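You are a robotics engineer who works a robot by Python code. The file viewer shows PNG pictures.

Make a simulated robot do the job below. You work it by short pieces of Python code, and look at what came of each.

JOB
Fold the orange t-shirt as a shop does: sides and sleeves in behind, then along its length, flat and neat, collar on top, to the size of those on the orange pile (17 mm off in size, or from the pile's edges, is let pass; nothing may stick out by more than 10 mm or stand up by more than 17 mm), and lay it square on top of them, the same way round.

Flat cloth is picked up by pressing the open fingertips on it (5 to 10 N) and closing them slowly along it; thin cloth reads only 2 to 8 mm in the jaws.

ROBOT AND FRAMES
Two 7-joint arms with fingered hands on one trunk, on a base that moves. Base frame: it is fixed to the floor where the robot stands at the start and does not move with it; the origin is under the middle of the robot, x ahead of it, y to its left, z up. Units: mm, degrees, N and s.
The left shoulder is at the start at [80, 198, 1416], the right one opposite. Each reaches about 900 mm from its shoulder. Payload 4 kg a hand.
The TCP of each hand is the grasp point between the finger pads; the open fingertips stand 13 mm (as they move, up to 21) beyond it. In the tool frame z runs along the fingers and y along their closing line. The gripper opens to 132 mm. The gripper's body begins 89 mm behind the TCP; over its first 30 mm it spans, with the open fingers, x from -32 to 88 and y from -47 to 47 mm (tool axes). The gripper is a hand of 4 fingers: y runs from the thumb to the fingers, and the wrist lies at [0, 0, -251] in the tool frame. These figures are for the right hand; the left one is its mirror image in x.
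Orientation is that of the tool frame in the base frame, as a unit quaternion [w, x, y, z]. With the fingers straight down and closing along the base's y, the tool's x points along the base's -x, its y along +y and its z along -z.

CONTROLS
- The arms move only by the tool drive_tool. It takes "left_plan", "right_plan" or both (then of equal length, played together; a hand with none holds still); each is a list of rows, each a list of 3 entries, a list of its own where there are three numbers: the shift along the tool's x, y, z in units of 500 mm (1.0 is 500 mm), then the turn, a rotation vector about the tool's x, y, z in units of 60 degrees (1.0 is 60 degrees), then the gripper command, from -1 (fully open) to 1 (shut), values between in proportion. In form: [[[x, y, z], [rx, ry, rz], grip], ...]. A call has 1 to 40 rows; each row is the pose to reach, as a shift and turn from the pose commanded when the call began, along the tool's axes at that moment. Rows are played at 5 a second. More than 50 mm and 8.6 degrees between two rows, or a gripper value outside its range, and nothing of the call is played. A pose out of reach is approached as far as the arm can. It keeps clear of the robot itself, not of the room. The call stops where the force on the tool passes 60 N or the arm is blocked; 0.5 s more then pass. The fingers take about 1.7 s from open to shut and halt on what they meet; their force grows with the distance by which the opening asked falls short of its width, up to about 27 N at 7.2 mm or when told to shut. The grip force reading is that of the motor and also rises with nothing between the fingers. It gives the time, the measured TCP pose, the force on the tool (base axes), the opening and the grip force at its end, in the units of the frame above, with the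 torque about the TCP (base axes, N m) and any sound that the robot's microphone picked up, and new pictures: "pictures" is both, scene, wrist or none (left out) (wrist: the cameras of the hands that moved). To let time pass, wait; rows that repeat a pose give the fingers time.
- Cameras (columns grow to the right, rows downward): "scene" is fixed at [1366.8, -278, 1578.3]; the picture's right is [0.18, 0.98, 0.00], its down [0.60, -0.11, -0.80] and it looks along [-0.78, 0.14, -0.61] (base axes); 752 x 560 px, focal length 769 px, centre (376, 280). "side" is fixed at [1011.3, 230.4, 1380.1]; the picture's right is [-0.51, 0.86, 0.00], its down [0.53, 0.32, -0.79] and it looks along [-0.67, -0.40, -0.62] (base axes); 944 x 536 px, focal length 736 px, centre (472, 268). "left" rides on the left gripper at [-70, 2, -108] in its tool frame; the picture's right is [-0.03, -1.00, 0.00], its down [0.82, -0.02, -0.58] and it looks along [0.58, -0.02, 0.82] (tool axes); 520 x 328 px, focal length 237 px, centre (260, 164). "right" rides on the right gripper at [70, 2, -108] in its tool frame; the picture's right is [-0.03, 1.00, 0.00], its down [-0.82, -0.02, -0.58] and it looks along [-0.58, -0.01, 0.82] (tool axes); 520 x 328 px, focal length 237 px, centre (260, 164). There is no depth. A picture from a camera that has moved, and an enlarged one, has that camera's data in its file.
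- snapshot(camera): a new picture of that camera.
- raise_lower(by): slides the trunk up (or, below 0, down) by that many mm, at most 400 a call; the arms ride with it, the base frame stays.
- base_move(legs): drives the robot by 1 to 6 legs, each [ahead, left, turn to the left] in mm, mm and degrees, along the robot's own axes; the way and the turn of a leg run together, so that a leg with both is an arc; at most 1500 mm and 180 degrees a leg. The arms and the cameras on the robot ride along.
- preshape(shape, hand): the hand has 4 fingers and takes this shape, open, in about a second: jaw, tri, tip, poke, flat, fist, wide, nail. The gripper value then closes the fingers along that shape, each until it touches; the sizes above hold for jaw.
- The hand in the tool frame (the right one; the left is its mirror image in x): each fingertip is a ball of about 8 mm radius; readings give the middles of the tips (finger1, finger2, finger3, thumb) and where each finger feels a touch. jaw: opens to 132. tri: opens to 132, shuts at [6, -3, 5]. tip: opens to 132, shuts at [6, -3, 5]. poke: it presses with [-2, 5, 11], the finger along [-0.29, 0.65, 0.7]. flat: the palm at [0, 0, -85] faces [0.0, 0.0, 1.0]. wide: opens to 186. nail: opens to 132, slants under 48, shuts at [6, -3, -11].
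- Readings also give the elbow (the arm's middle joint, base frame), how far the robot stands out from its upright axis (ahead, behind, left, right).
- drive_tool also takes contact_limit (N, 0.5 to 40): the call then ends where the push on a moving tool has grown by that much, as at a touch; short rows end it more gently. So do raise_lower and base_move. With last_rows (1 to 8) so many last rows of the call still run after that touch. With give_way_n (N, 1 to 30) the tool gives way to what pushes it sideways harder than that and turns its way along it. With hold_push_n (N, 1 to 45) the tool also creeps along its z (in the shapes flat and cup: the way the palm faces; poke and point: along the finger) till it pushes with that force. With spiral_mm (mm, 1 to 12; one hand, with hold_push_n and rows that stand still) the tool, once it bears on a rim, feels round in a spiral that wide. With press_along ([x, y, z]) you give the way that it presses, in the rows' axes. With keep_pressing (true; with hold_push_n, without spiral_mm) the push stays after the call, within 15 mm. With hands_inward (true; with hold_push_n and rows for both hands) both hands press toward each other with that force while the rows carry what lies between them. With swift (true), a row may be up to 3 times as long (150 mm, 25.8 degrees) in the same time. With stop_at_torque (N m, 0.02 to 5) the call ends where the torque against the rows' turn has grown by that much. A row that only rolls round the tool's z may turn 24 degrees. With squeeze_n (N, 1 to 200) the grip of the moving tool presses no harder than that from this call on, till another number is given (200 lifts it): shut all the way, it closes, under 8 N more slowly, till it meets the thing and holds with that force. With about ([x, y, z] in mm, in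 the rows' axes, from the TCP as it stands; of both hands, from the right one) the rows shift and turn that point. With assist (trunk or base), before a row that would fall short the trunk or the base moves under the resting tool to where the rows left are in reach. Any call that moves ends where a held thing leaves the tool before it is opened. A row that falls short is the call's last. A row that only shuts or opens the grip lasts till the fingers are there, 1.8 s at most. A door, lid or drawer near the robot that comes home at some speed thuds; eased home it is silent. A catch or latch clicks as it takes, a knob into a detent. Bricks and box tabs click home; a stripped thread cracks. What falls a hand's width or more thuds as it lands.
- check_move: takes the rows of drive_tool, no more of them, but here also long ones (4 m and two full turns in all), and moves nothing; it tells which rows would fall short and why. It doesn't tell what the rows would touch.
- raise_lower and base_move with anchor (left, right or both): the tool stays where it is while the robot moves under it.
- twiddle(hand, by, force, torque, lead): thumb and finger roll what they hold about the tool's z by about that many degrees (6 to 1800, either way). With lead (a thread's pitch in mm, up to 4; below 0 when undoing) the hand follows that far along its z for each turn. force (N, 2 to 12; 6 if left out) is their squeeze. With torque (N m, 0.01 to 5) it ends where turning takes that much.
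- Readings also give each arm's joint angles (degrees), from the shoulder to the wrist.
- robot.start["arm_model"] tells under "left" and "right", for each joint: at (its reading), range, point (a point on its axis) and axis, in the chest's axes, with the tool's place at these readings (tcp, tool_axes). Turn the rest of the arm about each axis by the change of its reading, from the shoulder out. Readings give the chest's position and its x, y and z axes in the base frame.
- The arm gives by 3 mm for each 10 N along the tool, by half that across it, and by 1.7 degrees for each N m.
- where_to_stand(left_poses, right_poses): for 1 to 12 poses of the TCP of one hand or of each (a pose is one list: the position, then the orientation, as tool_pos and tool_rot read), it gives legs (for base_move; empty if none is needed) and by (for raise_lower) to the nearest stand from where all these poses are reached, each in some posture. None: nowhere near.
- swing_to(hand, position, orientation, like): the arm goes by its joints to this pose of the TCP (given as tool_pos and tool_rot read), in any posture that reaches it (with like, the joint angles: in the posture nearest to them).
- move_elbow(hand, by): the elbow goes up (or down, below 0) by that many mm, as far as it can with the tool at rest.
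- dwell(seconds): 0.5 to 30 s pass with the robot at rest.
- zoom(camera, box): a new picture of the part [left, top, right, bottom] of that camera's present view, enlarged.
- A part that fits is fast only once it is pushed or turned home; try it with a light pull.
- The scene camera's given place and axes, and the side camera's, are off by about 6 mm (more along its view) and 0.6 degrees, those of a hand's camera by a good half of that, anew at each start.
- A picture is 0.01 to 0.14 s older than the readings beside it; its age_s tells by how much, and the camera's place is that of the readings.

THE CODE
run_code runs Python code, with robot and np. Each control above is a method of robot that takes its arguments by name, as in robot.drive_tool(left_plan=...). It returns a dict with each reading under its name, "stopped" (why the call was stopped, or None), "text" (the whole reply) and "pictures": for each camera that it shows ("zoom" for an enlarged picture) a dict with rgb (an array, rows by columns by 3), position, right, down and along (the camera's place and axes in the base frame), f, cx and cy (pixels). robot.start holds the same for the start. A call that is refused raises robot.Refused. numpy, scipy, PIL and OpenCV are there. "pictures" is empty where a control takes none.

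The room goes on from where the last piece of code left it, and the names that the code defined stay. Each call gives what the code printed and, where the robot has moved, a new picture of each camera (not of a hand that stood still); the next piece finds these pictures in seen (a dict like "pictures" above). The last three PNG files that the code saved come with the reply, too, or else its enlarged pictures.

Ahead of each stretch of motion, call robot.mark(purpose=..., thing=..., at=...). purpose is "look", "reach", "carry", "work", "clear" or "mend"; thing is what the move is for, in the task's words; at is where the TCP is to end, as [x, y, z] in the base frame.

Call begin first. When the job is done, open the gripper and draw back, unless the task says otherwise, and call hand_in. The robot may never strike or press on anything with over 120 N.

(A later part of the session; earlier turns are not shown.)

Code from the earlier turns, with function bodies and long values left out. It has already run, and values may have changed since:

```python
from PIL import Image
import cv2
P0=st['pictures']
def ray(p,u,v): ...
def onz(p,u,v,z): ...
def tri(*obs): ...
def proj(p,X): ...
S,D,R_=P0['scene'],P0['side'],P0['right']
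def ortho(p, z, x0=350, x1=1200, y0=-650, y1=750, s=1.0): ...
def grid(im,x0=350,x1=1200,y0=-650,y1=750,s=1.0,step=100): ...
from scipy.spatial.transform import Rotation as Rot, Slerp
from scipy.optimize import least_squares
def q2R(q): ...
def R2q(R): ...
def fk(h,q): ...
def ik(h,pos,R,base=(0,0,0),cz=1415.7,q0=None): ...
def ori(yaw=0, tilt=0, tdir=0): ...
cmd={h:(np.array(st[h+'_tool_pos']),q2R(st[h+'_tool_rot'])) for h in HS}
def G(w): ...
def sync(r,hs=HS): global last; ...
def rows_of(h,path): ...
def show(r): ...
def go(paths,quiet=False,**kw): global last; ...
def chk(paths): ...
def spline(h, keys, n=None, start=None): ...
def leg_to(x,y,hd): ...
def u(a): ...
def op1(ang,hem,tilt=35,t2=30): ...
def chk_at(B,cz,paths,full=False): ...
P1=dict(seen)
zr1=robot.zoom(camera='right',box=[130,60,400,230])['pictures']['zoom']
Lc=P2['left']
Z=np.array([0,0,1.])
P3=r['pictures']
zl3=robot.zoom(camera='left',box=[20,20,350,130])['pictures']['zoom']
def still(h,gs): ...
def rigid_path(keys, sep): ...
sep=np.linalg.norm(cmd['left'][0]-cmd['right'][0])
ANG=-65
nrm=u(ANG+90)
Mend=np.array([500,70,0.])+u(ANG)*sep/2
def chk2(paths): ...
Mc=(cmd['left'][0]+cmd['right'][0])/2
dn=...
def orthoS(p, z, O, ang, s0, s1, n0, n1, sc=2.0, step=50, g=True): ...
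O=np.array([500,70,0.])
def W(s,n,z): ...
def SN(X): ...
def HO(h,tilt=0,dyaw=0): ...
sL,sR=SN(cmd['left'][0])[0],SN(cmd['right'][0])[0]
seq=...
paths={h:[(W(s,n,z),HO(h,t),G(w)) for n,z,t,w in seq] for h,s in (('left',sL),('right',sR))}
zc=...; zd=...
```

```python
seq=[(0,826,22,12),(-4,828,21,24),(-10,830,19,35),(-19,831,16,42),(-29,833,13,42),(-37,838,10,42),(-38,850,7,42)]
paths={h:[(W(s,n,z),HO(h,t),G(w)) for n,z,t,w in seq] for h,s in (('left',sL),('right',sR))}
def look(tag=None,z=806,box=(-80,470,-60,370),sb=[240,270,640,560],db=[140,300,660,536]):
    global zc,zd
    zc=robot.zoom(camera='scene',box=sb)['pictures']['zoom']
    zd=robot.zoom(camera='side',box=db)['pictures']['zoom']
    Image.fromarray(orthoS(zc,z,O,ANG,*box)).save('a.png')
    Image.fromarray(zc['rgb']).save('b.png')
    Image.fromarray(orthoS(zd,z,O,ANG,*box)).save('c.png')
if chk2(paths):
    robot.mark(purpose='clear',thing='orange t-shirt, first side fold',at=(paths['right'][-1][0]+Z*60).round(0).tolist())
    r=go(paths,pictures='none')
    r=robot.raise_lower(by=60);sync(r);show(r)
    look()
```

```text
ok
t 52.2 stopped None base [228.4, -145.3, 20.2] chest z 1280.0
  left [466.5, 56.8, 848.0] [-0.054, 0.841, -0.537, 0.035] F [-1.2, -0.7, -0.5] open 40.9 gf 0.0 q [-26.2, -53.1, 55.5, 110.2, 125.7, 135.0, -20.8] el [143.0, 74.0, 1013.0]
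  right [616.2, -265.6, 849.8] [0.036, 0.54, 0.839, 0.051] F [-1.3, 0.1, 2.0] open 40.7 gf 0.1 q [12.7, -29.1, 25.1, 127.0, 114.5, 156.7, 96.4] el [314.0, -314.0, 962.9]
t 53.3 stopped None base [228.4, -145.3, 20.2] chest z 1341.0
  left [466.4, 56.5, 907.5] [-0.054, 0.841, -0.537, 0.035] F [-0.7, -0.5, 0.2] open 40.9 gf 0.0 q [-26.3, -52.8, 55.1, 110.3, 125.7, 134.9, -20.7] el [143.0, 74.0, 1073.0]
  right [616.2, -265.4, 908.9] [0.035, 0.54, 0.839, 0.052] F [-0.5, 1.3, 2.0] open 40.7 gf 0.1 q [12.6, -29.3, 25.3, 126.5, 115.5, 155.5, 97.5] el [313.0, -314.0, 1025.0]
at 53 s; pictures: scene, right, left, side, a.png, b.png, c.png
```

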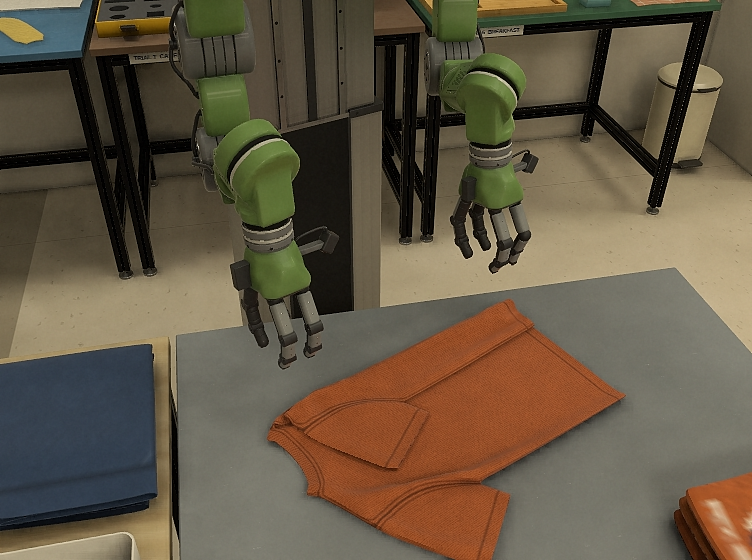

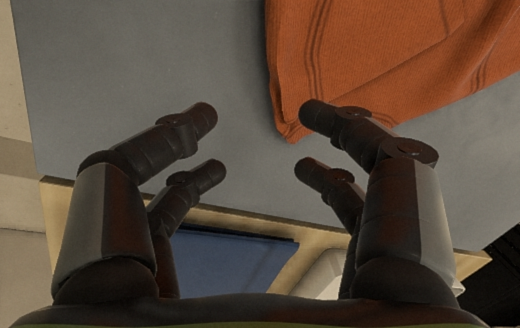

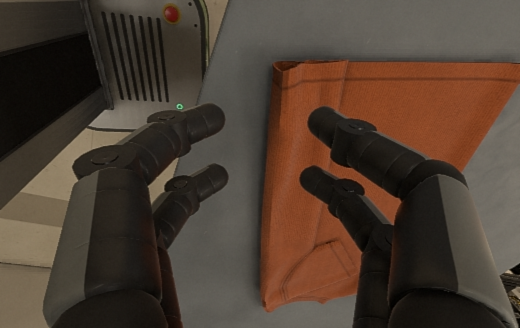

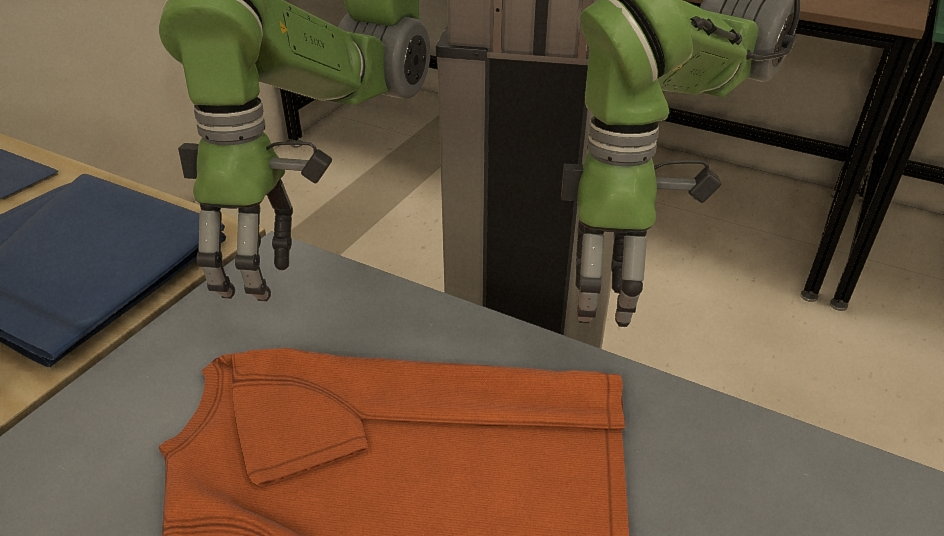

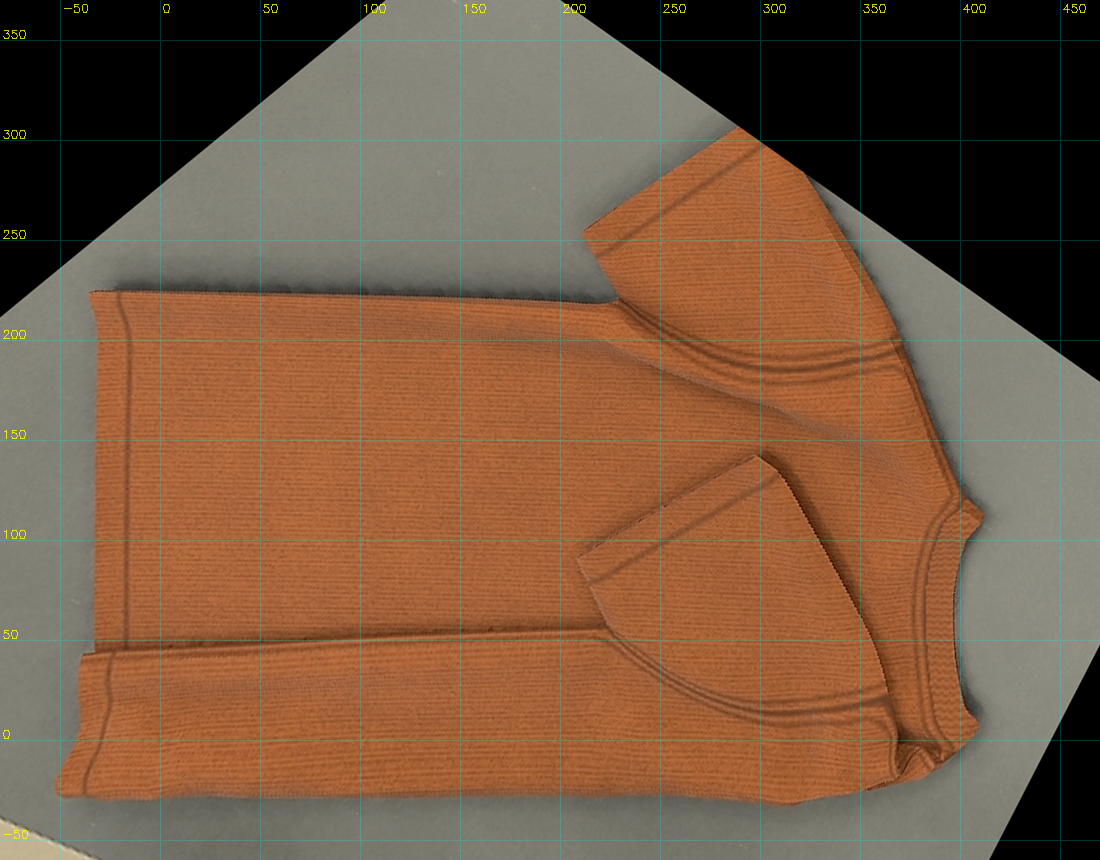

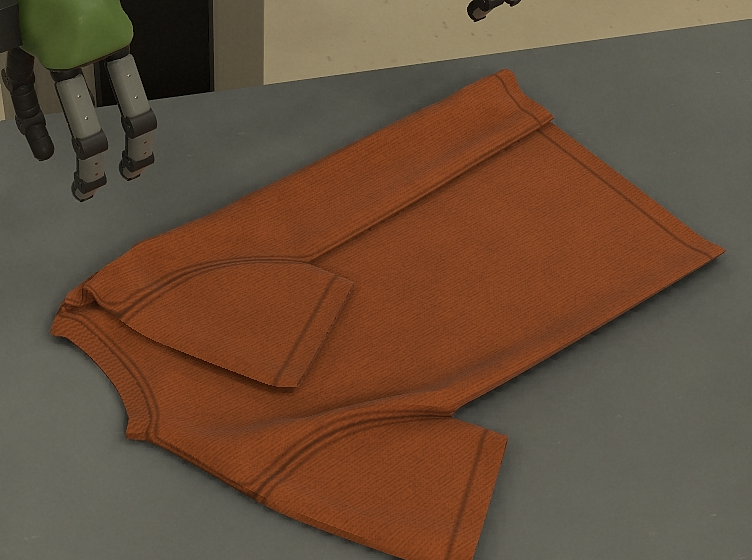

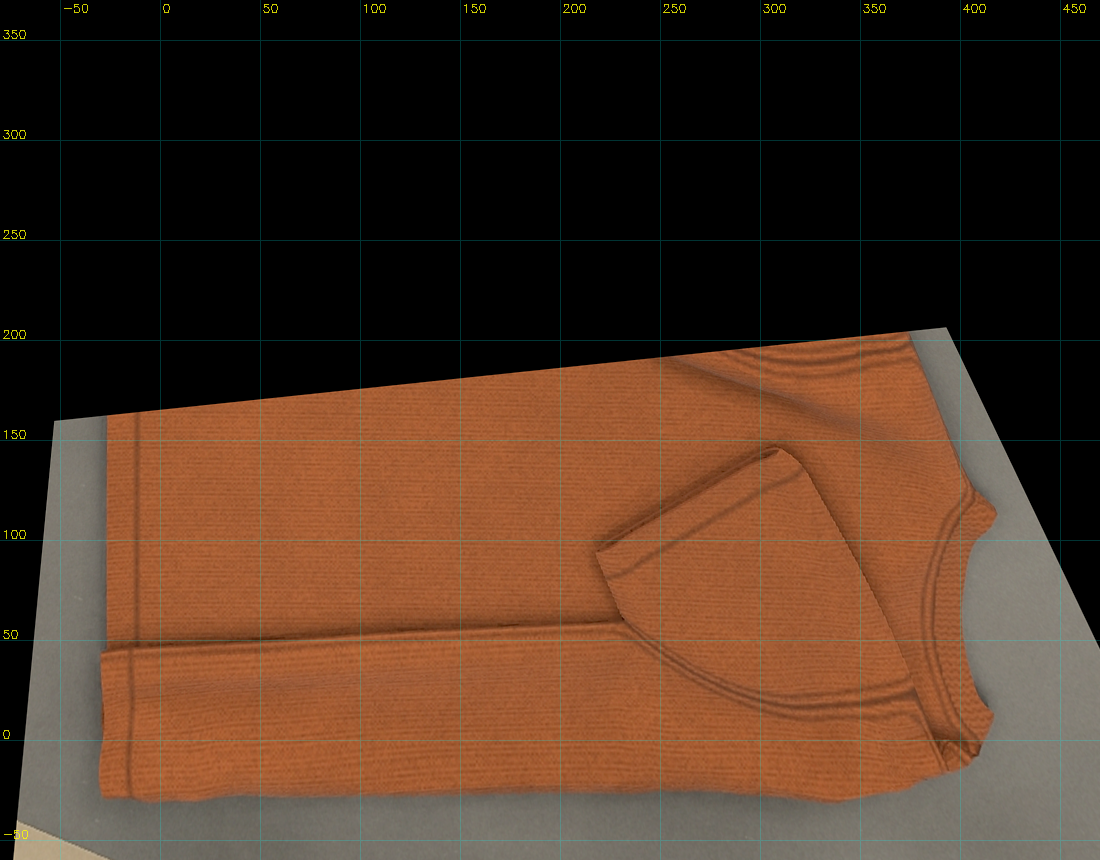

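```python
P4=dict(seen)
za=robot.zoom(camera='left',box=[255,40,365,110])['pictures']['zoom']
zb=robot.zoom(camera='scene',box=[255,385,355,460])['pictures']['zoom']
ze=robot.zoom(camera='side',box=[170,335,300,410])['pictures']['zoom']
def br(im,k=1): return cv2.resize(np.clip(255*(im/255.)**0.75*1.15,0,255).astype(np.uint8),None,fx=k,fy=k,interpolation=cv2.INTER_CUBIC)
Image.fromarray(br(za['rgb'],2)).save('a.png');Image.fromarray(br(zb['rgb'])).save('b.png');Image.fromarray(br(ze['rgb'])).save('c.png')
```

```text
at 53 s; pictures: a.png, b.png, c.png
```

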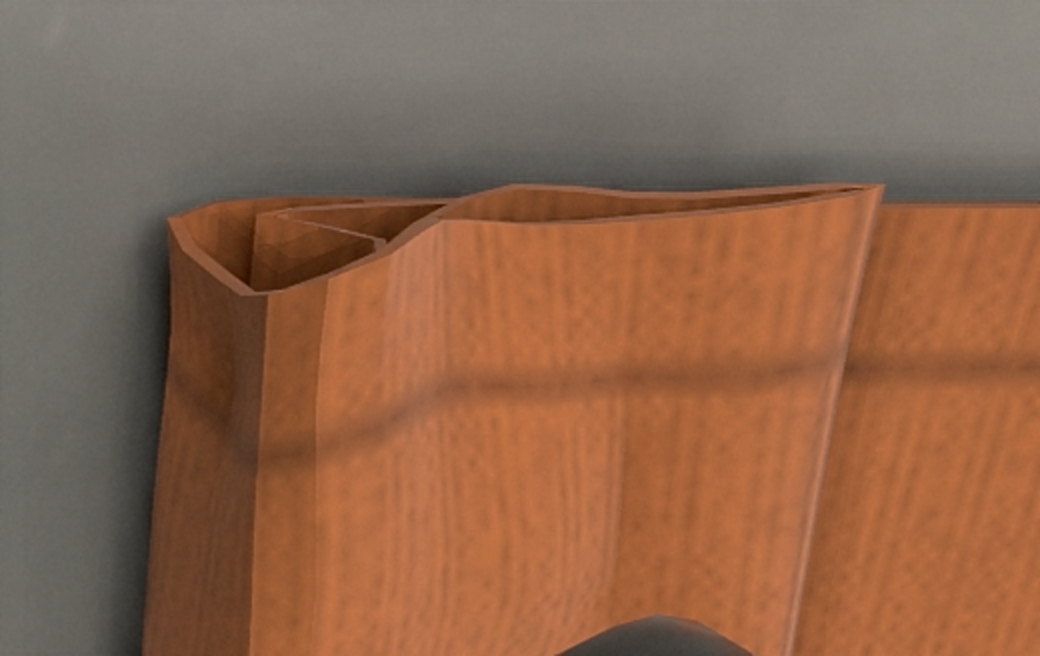

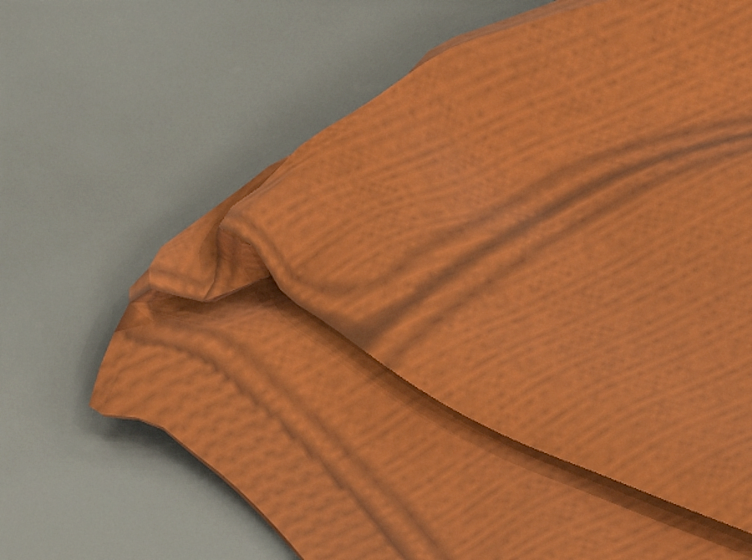

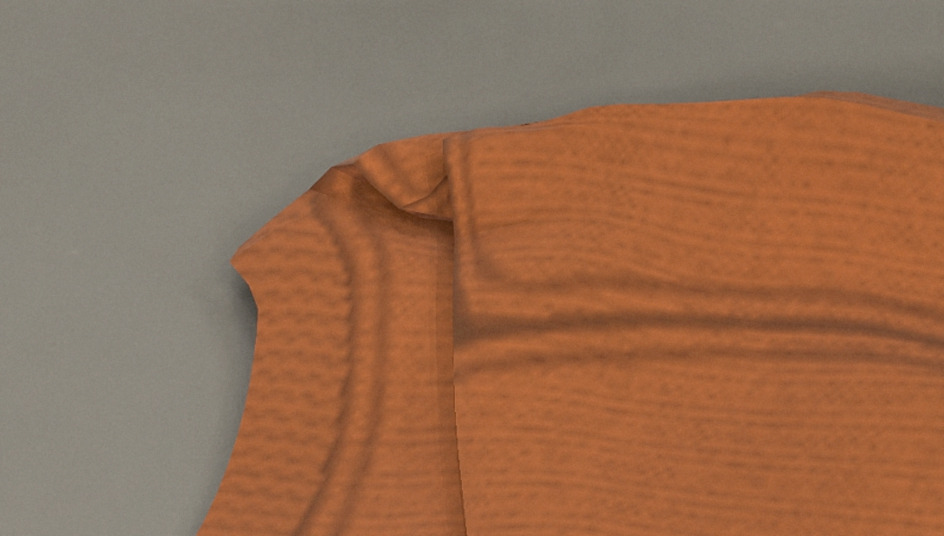

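```python
print(SN(tri((zb,225,218),(ze,445,142))[0]),SN(tri((zb,205,300),(ze,405,208))[0]),SN(tri((zb,92,405),(ze,231,262))[0]),SN(tri((zb,155,255),(ze,378,145))[0]),SN(tri((zb,352,342),(ze,457,335))[0]))
# feature matching for calibration: flat shirt at the start, seen by fixed and hand cameras
def match(pa,pb,pts,z=805,half=22,sc=2.0,srch=14):
    out=[]
    for x,y in pts:
        ia=ortho(pa,z,x-half,x+half,y-half,y+half,sc);ib=ortho(pb,z,x-half-srch,x+half+srch,y-half-srch,y+half+srch,sc)
        if (ia.sum(2)==0).mean()>0.01 or (ib.sum(2)==0).mean()>0.15: out.append(None);continue
        f=lambda im:cv2.GaussianBlur((im[...,0].astype(np.float32)-0.6*im[...,2]),(0,0),1.5)
        m=cv2.matchTemplate(f(ib),f(ia),cv2.TM_CCOEFF_NORMED);_,mx,_,l=cv2.minMaxLoc(m)
        out.append((round(mx,2),-(l[1]/sc-srch),-(l[0]/sc-srch)))
    return out
pts=[(484,38),(494,-293),(765,-118),(745,-320),(832,-372),(817,142),(728,85),(935,-60),(937,-167),(860,-114)]
print(pts)
for n,p in (('side',D),('R0',R_),('R1',P1['right']),('L1',P1['left']),('L2',Lc),('L3',P3['left']),('R3',P3['right'])):
    print(n,match(S,p,pts))
```

```text
[379.5   7.5 832. ] [386.9  11.1 820.1] [412.6  16.8 813.5] [392.    4.2 827.2] [370.7  33.9 819.3]
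[(484, 38), (494, -293), (765, -118), (745, -320), (832, -372), (817, 142), (728, 85), (935, -60), (937, -167), (860, -114)]
Traceback (most recent call last):
  File "code28", line 16, in <module>
    print(n,match(S,p,pts))
            ~~~~~^^^^^^^^^
  File "code28", line 10, in match
    m=cv2.matchTemplate(f(ib),f(ia),cv2.TM_CCOEFF_NORMED);_,mx,_,l=cv2.minMaxLoc(m)
cv2.error: OpenCV(4.12.0) /io/opencv/modules/imgproc/src/templmatch.cpp:1168: error: (-215:Assertion failed) (depth == CV_8U || depth == CV_32F) && type == _templ.type() && _img.dims() <= 2 in function 'matchTemplate'
at 53 s; pictures: none, as the robot has not moved
```

```python
def match1(pa,pb,x,y,xa=0,ya=0,z=805,half=20,sc=2.0,srch=14):
    ia=ortho(pa,z,x-half,x+half,y-half,y+half,sc);ib=ortho(pb,z,x-half-srch,x+half+srch,y-half-srch,y+half+srch,sc)
    if (ia.sum(2)==0).mean()>0.01 or (ib.sum(2)==0).mean()>0.1: return None
    f=lambda im:cv2.GaussianBlur((im[...,0].astype(np.float32)-im[...,2].astype(np.float32)),(0,0),1.5)
    m=cv2.matchTemplate(f(ib),f(ia),cv2.TM_CCOEFF_NORMED);_,mx,_,l=cv2.minMaxLoc(m)
    return mx,-(l[1]/sc-srch),-(l[0]/sc-srch)
views=[('scene',S),('side',D),('right',R_),('right',P1['right']),('right',zr1),('left',P1['left']),('left',Lc),('left',P3['left']),('left',zl3),('right',P3['right'])]
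pts=[(484,38,0),(494,-293,0),(765,-118,0),(745,-320,0),(832,-372,3),(817,142,0),(728,85,0),(935,-60,4),(937,-167,4),(810,-115,0),(752,-285,0),(740,48,0)]
obs=[]
for j,(x,y,ref) in enumerate(pts):
    s=''
    for i,(n,p) in enumerate(views):
        m=match1(views[ref][1],p,x,y)
        if m and m[0]>0.93:
            obs.append((i,j,proj(p,[x+m[1],y+m[2],805])));s+=f' {i}:({m[1]:.1f},{m[2]:.1f})'
    print((x,y),s)
names=['scene','side','left','right']
def corr(p,n,X):
    k=names.index(n);d=X[6*k:6*k+6];Rc=np.array([p['right'],p['down'],p['along']],float).T
    R2=Rc@Rot.from_rotvec(np.radians(d[3:])).as_matrix();q=dict(p)
    q.update(position=np.array(p['position'],float)+Rc@d[:3],right=R2[:,0],down=R2[:,1],along=R2[:,2]);return q
sig=np.r_[[5,5,8,.5,.5,.5]*2,[2.5,2.5,3.5,.28,.28,.28]*2]
def res(X):
    Pn=X[24:].reshape(-1,2);out=[X[:24]/sig]
    cs=[corr(p,n,X) for n,p in views]
    for i,j,uv in obs: out.append((onz(cs[i],uv[0],uv[1],804.5)[:2]-Pn[j])/1.0)
    return np.concatenate(out)
sol=least_squares(res,np.r_[np.zeros(24),np.array(pts,float)[:,:2].ravel()],loss='soft_l1');CX=sol.x
print(CX[:24].reshape(4,6).round(2));print(CX[24:].reshape(-1,2).round(1).tolist());print(np.abs(sol.fun[24:]).mean(),np.abs(sol.fun[24:]).max())
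def C(p,n): return corr(p,n,CX)
```

```text
(484, 38)  0:(-0.0,-0.0) 1:(5.5,-3.0) 5:(4.5,-3.0) 7:(5.5,-0.0) 8:(6.0,0.5)
(494, -293)  0:(-0.0,-0.0) 1:(7.0,-4.0) 2:(4.0,-2.0) 7:(5.5,-1.0)
(765, -118)  0:(-0.0,-0.0) 1:(6.0,-4.5) 2:(-0.0,-5.5) 3:(3.0,-5.0) 4:(3.0,-4.5) 7:(7.0,-3.5)
(745, -320)  0:(-0.0,-0.0) 1:(6.5,-6.0) 2:(-2.0,-1.5) 3:(2.5,-1.5) 4:(3.0,-1.0)
(832, -372)  1:(6.0,-4.0) 2:(-5.5,-0.0) 3:(-0.0,-0.0) 4:(0.5,0.5)
(817, 142)  0:(-0.0,-0.0) 6:(3.5,-2.0) 7:(6.0,-2.5)
(728, 85)  0:(-0.0,-0.0) 7:(6.5,-3.0)
(935, -60)  2:(-3.5,-0.5) 3:(-0.0,-0.5) 4:(-0.0,-0.0) 6:(4.0,4.5) 7:(7.5,3.0) 9:(2.5,4.5)
(937, -167)  2:(-4.5,-1.0) 3:(-0.5,-0.5) 4:(-0.0,-0.0) 7:(8.0,0.5) 9:(2.0,4.5)
(810, -115)  0:(-0.0,-0.0) 2:(-1.0,-5.5) 3:(2.0,-5.0) 4:(2.5,-4.5) 7:(7.5,-4.0)
(752, -285)  0:(-0.0,-0.0) 1:(7.0,-3.0) 2:(-4.0,-3.0) 3:(1.0,-2.5) 4:(1.0,-2.5)
(740, 48)  0:(-0.0,-0.0) 7:(4.0,-1.0)
[[-4.37  2.73 -1.89 -0.06  0.11 -0.13]
 [ 0.04  1.22  1.96  0.05  0.11 -0.02]
 [-1.63 -0.09  0.56  0.18  0.14 -0.17]
 [ 0.57  1.5  -3.34 -0.15 -0.09 -0.33]]
[[488.8, 36.3], [500.1, -295.5], [770.0, -121.2], [750.2, -322.6], [836.4, -373.5], [820.5, 138.9], [732.3, 81.7], [939.4, -56.6], [941.9, -165.4], [815.0, -118.1], [756.0, -287.8], [743.1, 45.7]]
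0.35298031421768405 1.660970751313073
at 53 s; pictures: none, as the robot has not moved
```

```python
def zoomX(cam,pts3,pad=6):
    p=C(P0[cam],cam) if cam in('scene','side') else C(robot.snapshot(camera=cam)['pictures'][cam],cam)
    uv=proj(p,np.array(pts3));H,Wd=p['rgb'].shape[:2]
    b=[max(0,uv[:,0].min()-pad),max(0,uv[:,1].min()-pad),min(Wd,uv[:,0].max()+pad),min(H,uv[:,1].max()+pad)]
    if b[2]-b[0]<10 or b[3]-b[1]<10: return None
    return C(robot.zoom(camera=cam,box=[int(v) for v in b])['pictures']['zoom'],cam)
def sweep(pa,pb,O,ang,s0,s1,n0,n1,zs=np.arange(798,845,1.0),sc=2.0,win=5):
    a=u(ang);n=u(ang+90);Sg,Ng=np.meshgrid(np.arange(s0,s1,1/sc),np.arange(n1,n0,-1/sc))
    B=np.array([O[0],O[1],0.])+Sg[...,None]*a+Ng[...,None]*n
    ga,gb=[np.log(p['rgb'][...,:2].astype(np.float32).sum(2)+10) for p in (pa,pb)]
    sco=[]
    for z in zs:
        I=[]
        for p,g in ((pa,ga),(pb,gb)):
            uv=proj(p,B+Z*z).astype(np.float32);im=cv2.remap(g,uv[...,0],uv[...,1],cv2.INTER_LINEAR,borderMode=cv2.BORDER_REPLICATE)
            im=cv2.GaussianBlur(im,(0,0),0.5*sc)-cv2.GaussianBlur(im,(0,0),2.0*sc);im=im/np.sqrt(cv2.GaussianBlur(im*im,(0,0),2*sc)+1e-6);I.append(im)
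        sco.append(cv2.GaussianBlur(I[0]*I[1],(0,0),win*sc))
    sco=np.array(sco);return np.array(zs)[sco.argmax(0)],sco.max(0)
def hmap(O,ang,s0,s1,n0,n1,zs=np.arange(798,845,1.0),tile=140,win=4):
    sc=2.0;Hh=np.zeros((int((n1-n0)*sc),int((s1-s0)*sc)));Q=Hh.copy()
    ns=int(np.ceil((s1-s0)/tile));nn=int(np.ceil((n1-n0)/tile))
    se=np.linspace(s0,s1,ns+1).round().astype(int);ne=np.linspace(n0,n1,nn+1).round().astype(int)
    for i in range(ns):
        for j in range(nn):
            a,b,c,d=se[i]-10,se[i+1]+10,ne[j]-10,ne[j+1]+10
            pts3=[np.array([O[0],O[1],z])+u(ang)*s+u(ang+90)*m for s in (a,b) for m in (c,d) for z in (zs[0],zs[-1])]
            pa,pb=zoomX('scene',pts3,0),zoomX('side',pts3,0)
            if pa is None or pb is None: continue
            h,q=sweep(pa,pb,O,ang,a,b,c,d,zs,sc,win)
            sl=(slice(int((n1-ne[j+1])*sc),int((n1-ne[j])*sc)),slice(int((se[i]-s0)*sc),int((se[i+1]-s0)*sc)))
            Hh[sl]=h[20:-20,20:-20];Q[sl]=q[20:-20,20:-20]
    return Hh,Q
def hshow(Hh,Q,s0,s1,n0,n1,lo=800,hi=840,th=0.25,k=1,step=25):
    im=cv2.applyColorMap(np.clip((Hh-lo)/(hi-lo)*255,0,255).astype(np.uint8),cv2.COLORMAP_TURBO)[...,::-1].copy();im[Q<th]=60
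    im=cv2.resize(im,None,fx=k,fy=k,interpolation=cv2.INTER_NEAREST)
    for s in range(int(np.ceil(s0/step)*step),int(s1),step):
        cv2.putText(im,str(s),(int((s-s0)*2*k)-10,10),0,0.35,(255,255,255),1)
        for m in range(int(np.ceil(n0/step)*step),int(n1),step):
            r_,c=int((n1-m)*2),int((s-s0)*2)
            if 0<=r_<Hh.shape[0] and Q[r_,c]>th: cv2.putText(im,str(int(Hh[r_,c]-800)),(int(c*k)-6,int(r_*k)+4),0,0.38,(0,0,0),1)
    for m in range(int(np.ceil(n0/step)*step),int(n1),step): cv2.putText(im,str(m),(0,int((n1-m)*2*k)+4),0,0.35,(255,255,255),1)
    return im
bx=(-60,440,-50,210)
Hh,Q=hmap(O,ANG,*bx)
Image.fromarray(hshow(Hh,Q,*bx)).save('a.png')
Image.fromarray(orthoS(C(zc,'scene'),806,O,ANG,-80,470,-60,370)).save('b.png')
Image.fromarray(orthoS(C(P4['left'],'left'),806,O,ANG,-80,470,-60,370)).save('c.png')
```

```text
at 53 s; pictures: a.png, b.png, c.png
```

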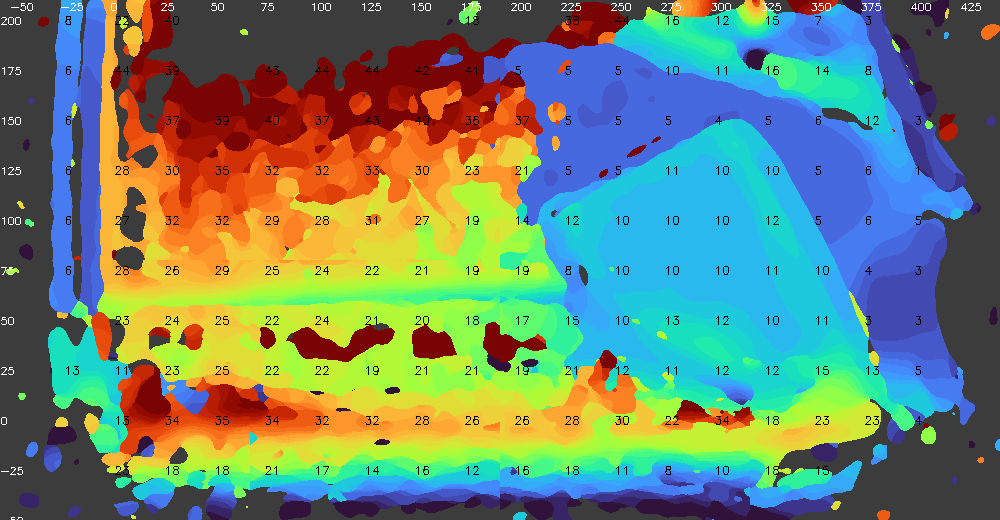

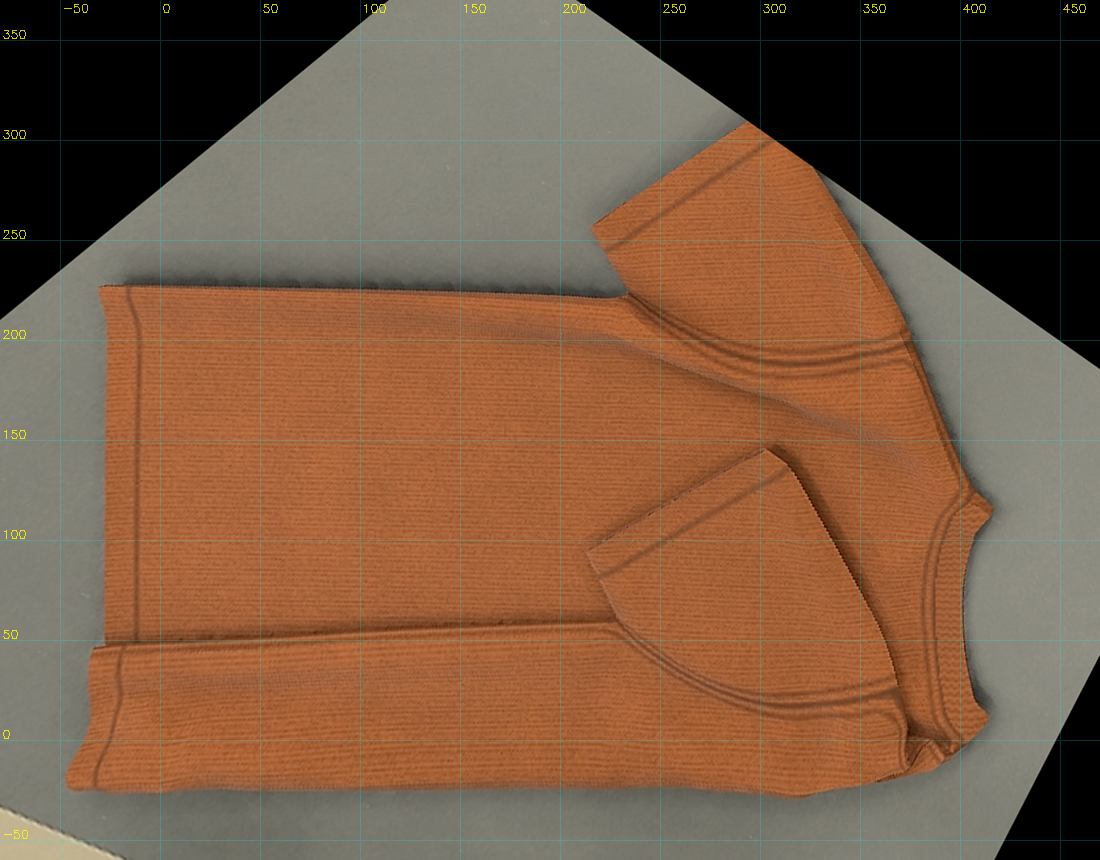

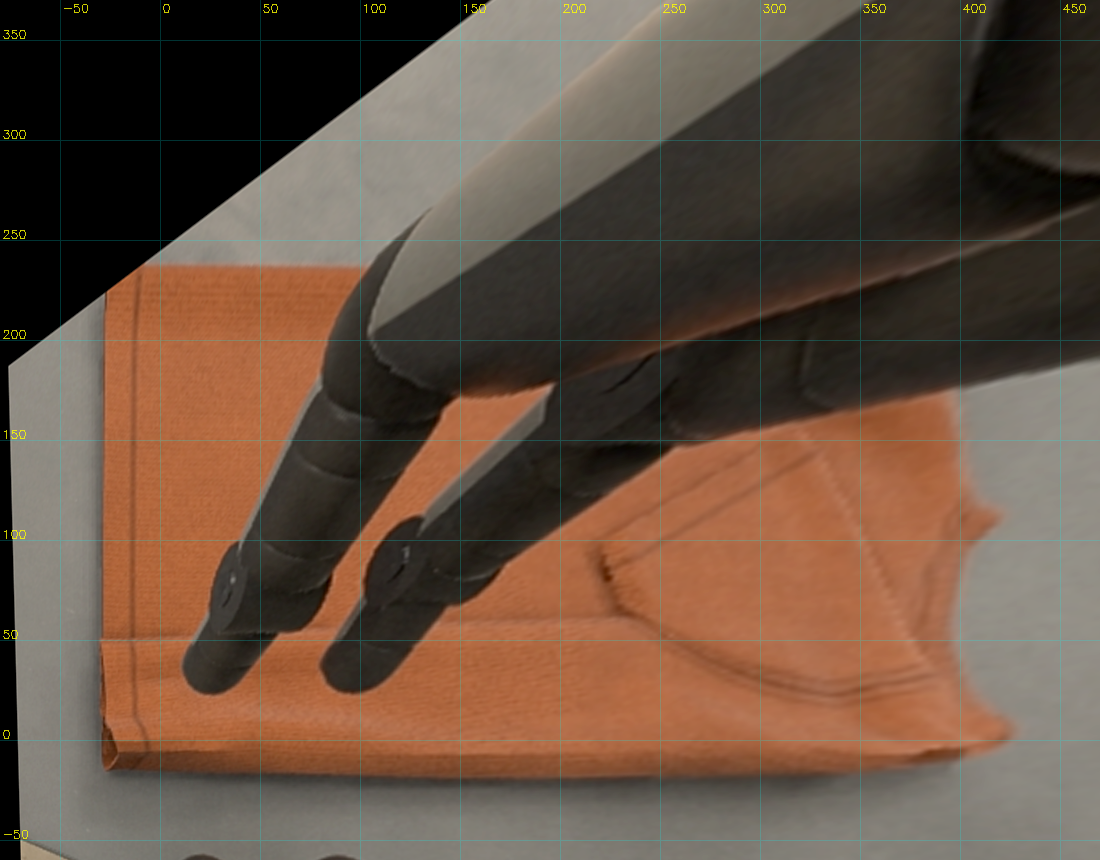

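```python
seq=[(-28,885,4,28),(-14,862,1,14),(-6,846,0,4),(-8,838,0,2),(-12,831,0,2),(-16,825,0,2),(-18,821,0,2),(-18,818.5,0,2),(-18,818.5,0,2)]
paths={h:[(W(s0+(s-s0)*min(1,(i+1)/3),n,z),HO(h,t),G(w)) for i,(n,z,t,w) in enumerate(seq)] for h,s0,s in (('left',0,3),('right',355,364))}
if chk2(paths):
    robot.mark(purpose='work',thing='orange t-shirt, press the first side fold flat',at=paths['right'][-1][0].round(0).tolist())
    r=go(paths,pictures='wrist')
    paths={h:[(W(s,-18,z),HO(h),G(2)) for z in (830,850,870)] for h,s in (('left',3),('right',364))}
    r=go(paths,pictures='both');P5=r['pictures']
    za=robot.zoom(camera='left',box=[200,60,360,160])['pictures']['zoom']
    zb=robot.zoom(camera='scene',box=[255,385,355,460])['pictures']['zoom']
    zc=robot.zoom(camera='scene',box=[240,270,640,560])['pictures']['zoom']
    Image.fromarray(br(za['rgb'],2)).save('a.png');Image.fromarray(br(zb['rgb'])).save('b.png');Image.fromarray(orthoS(C(zc,'scene'),806,O,ANG,-80,470,-60,370)).save('c.png')
```

```text
ok
t 55.5 stopped None base [228.4, -145.3, 20.2] chest z 1340.2
  left [484.6, 60.0, 819.3] [-0.001, 0.843, -0.538, -0.003] F [-0.3, 0.2, 2.1] open 0.0 gf 26.9 q [-21.6, -39.7, 45.4, 95.4, 134.8, 126.6, -18.6] el [179.0, 66.0, 1048.0]
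  right [637.6, -267.8, 819.1] [-0.001, 0.536, 0.844, 0.0] F [-1.5, 1.4, 1.9] open 0.0 gf 26.4 q [12.1, -17.4, 11.5, 114.1, 127.0, 138.9, 109.9] el [339.0, -311.0, 1009.0]
t 56.9 stopped None base [228.4, -145.3, 20.2] chest z 1343.6
  left [485.3, 59.8, 871.1] [-0.001, 0.843, -0.538, -0.003] F [-1.7, -1.4, -0.4] open 0.0 gf 27.4 q [-21.6, -42.6, 52.7, 98.3, 126.2, 139.3, -27.2] el [185.0, 65.0, 1061.0]
  right [637.6, -267.7, 870.6] [-0.001, 0.536, 0.844, 0.0] F [-0.2, 0.6, 0.7] open 0.0 gf 26.6 q [12.0, -23.0, 25.9, 112.7, 113.3, 155.7, 96.3] el [349.0, -309.0, 1023.0]
at 58 s; pictures: scene, right, left, side, a.png, b.png, c.png
```

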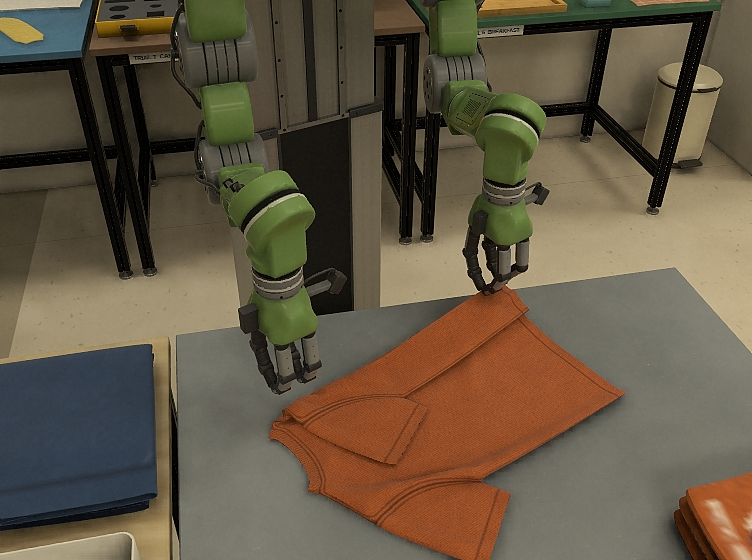

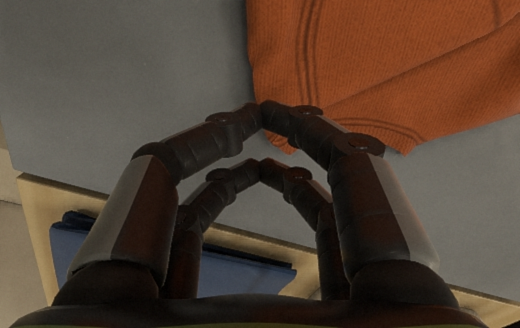

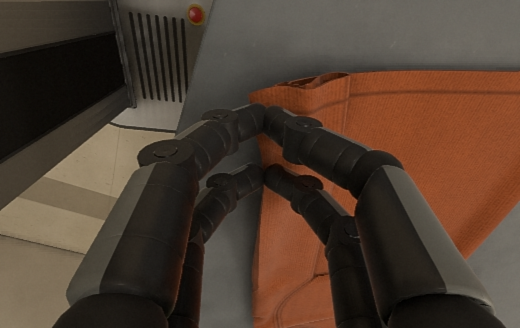

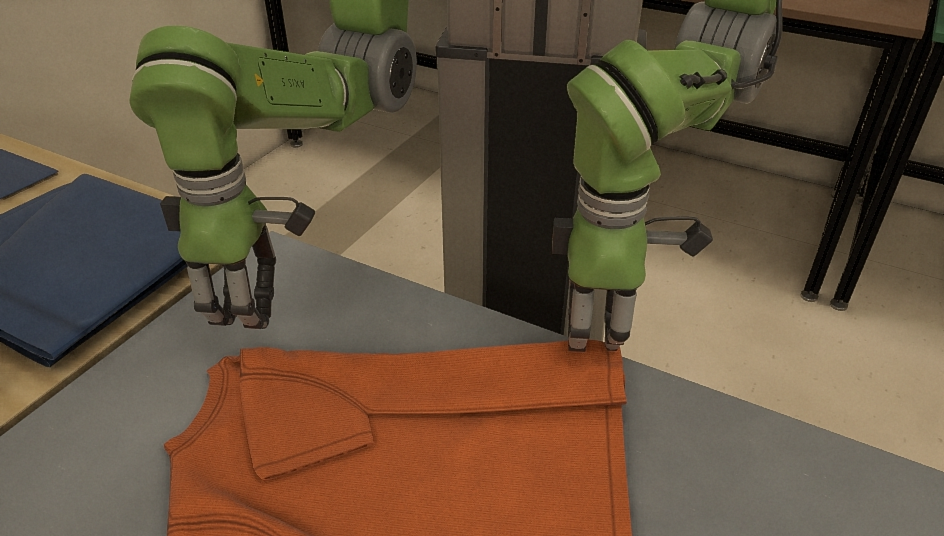

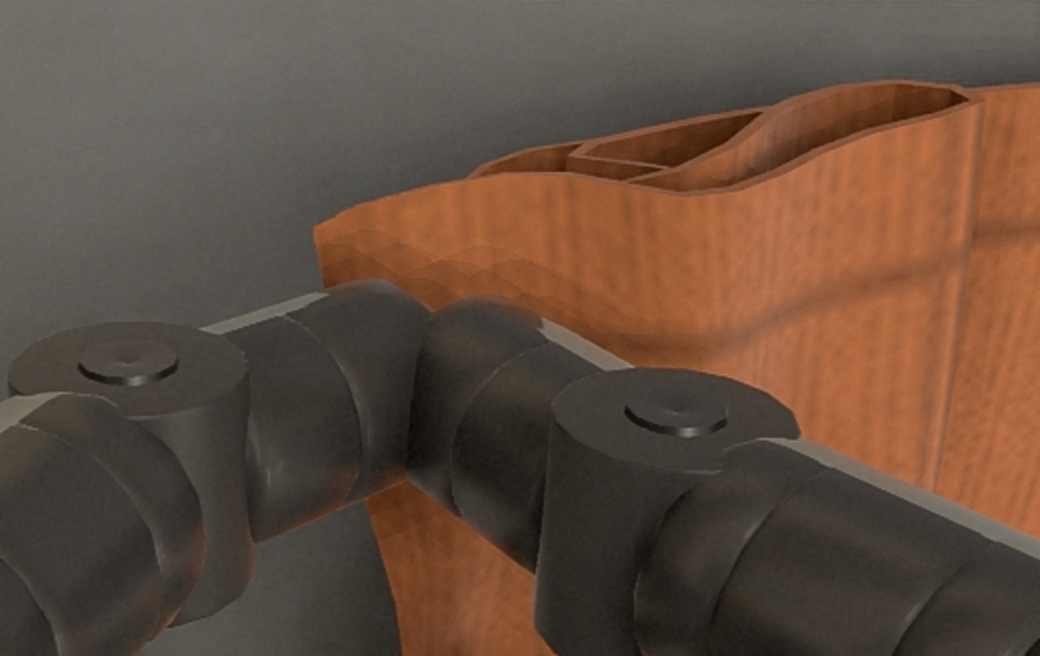

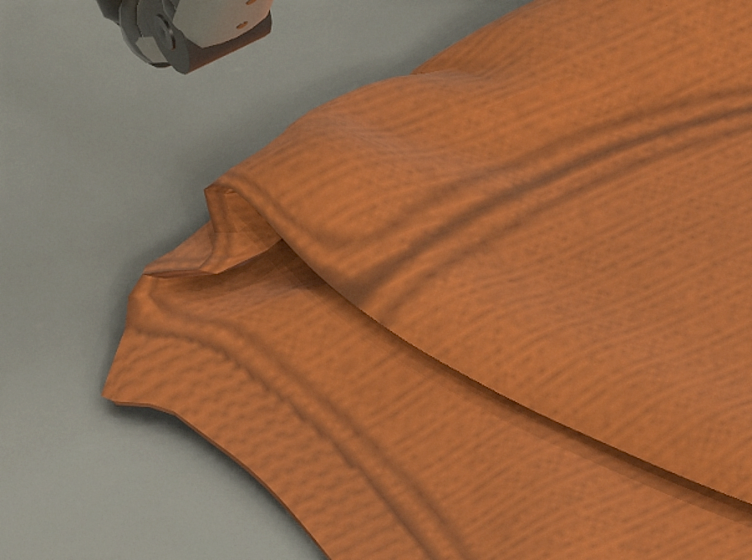

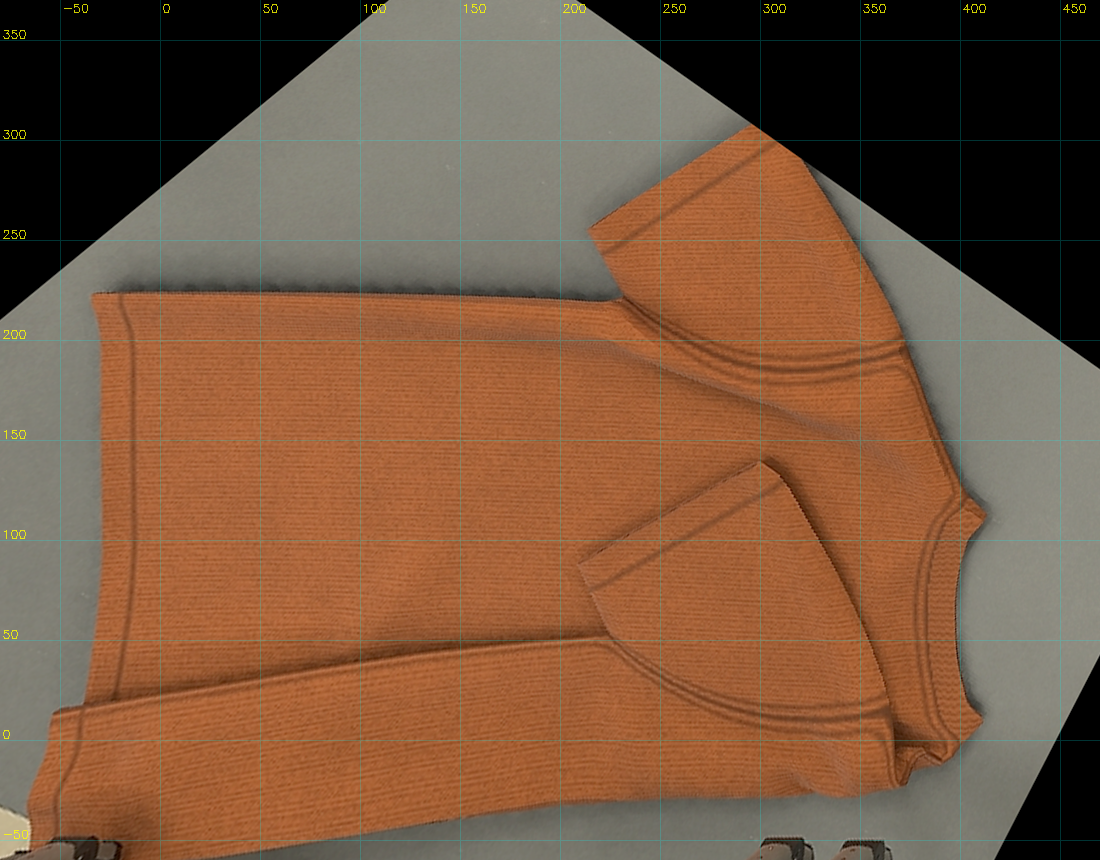

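```python
robot.mark(purpose='mend',thing='orange t-shirt, hem corner caught in the left fingertips',at=W(3,-30,865).round(0).tolist())
seq=[(-19,855,2),(-21,838,2),(-23,825,2),(-24,821,2),(-24,821,12),(-27,823,24),(-32,827,32),(-35,836,34),(-34,855,36),(-25,875,38)]
paths={'left':[(W(3,n,z),HO('left'),G(w)) for n,z,w in seq]}
r=go(paths,pictures='both');P5=r['pictures']
za=robot.zoom(camera='left',box=[230,40,390,140])['pictures']['zoom']
zc=robot.zoom(camera='scene',box=[240,270,640,560])['pictures']['zoom']
Image.fromarray(br(za['rgb'],2)).save('a.png');Image.fromarray(br(zc['rgb'])).save('b.png');Image.fromarray(orthoS(C(zc,'scene'),806,O,ANG,-80,470,-60,370)).save('c.png')
```

```text
t 61.2 stopped None base [228.4, -145.3, 20.2] chest z 1343.5
  left [478.7, 56.1, 875.7] [-0.001, 0.843, -0.538, -0.003] F [-1.7, 0.7, -1.5] open 38.0 gf 0.0 q [-22.5, -44.0, 53.0, 99.9, 125.3, 140.5, -27.3] el [179.0, 66.0, 1063.0]
  right [638.2, -267.7, 870.2] [-0.001, 0.536, 0.844, 0.0] F [-0.2, 0.4, 0.4] open 0.0 gf 27.0 q [12.0, -22.9, 25.8, 112.6, 113.5, 155.5, 96.6] el [350.0, -309.0, 1023.0]
at 62 s; pictures: scene, left, side, a.png, b.png, c.png
```

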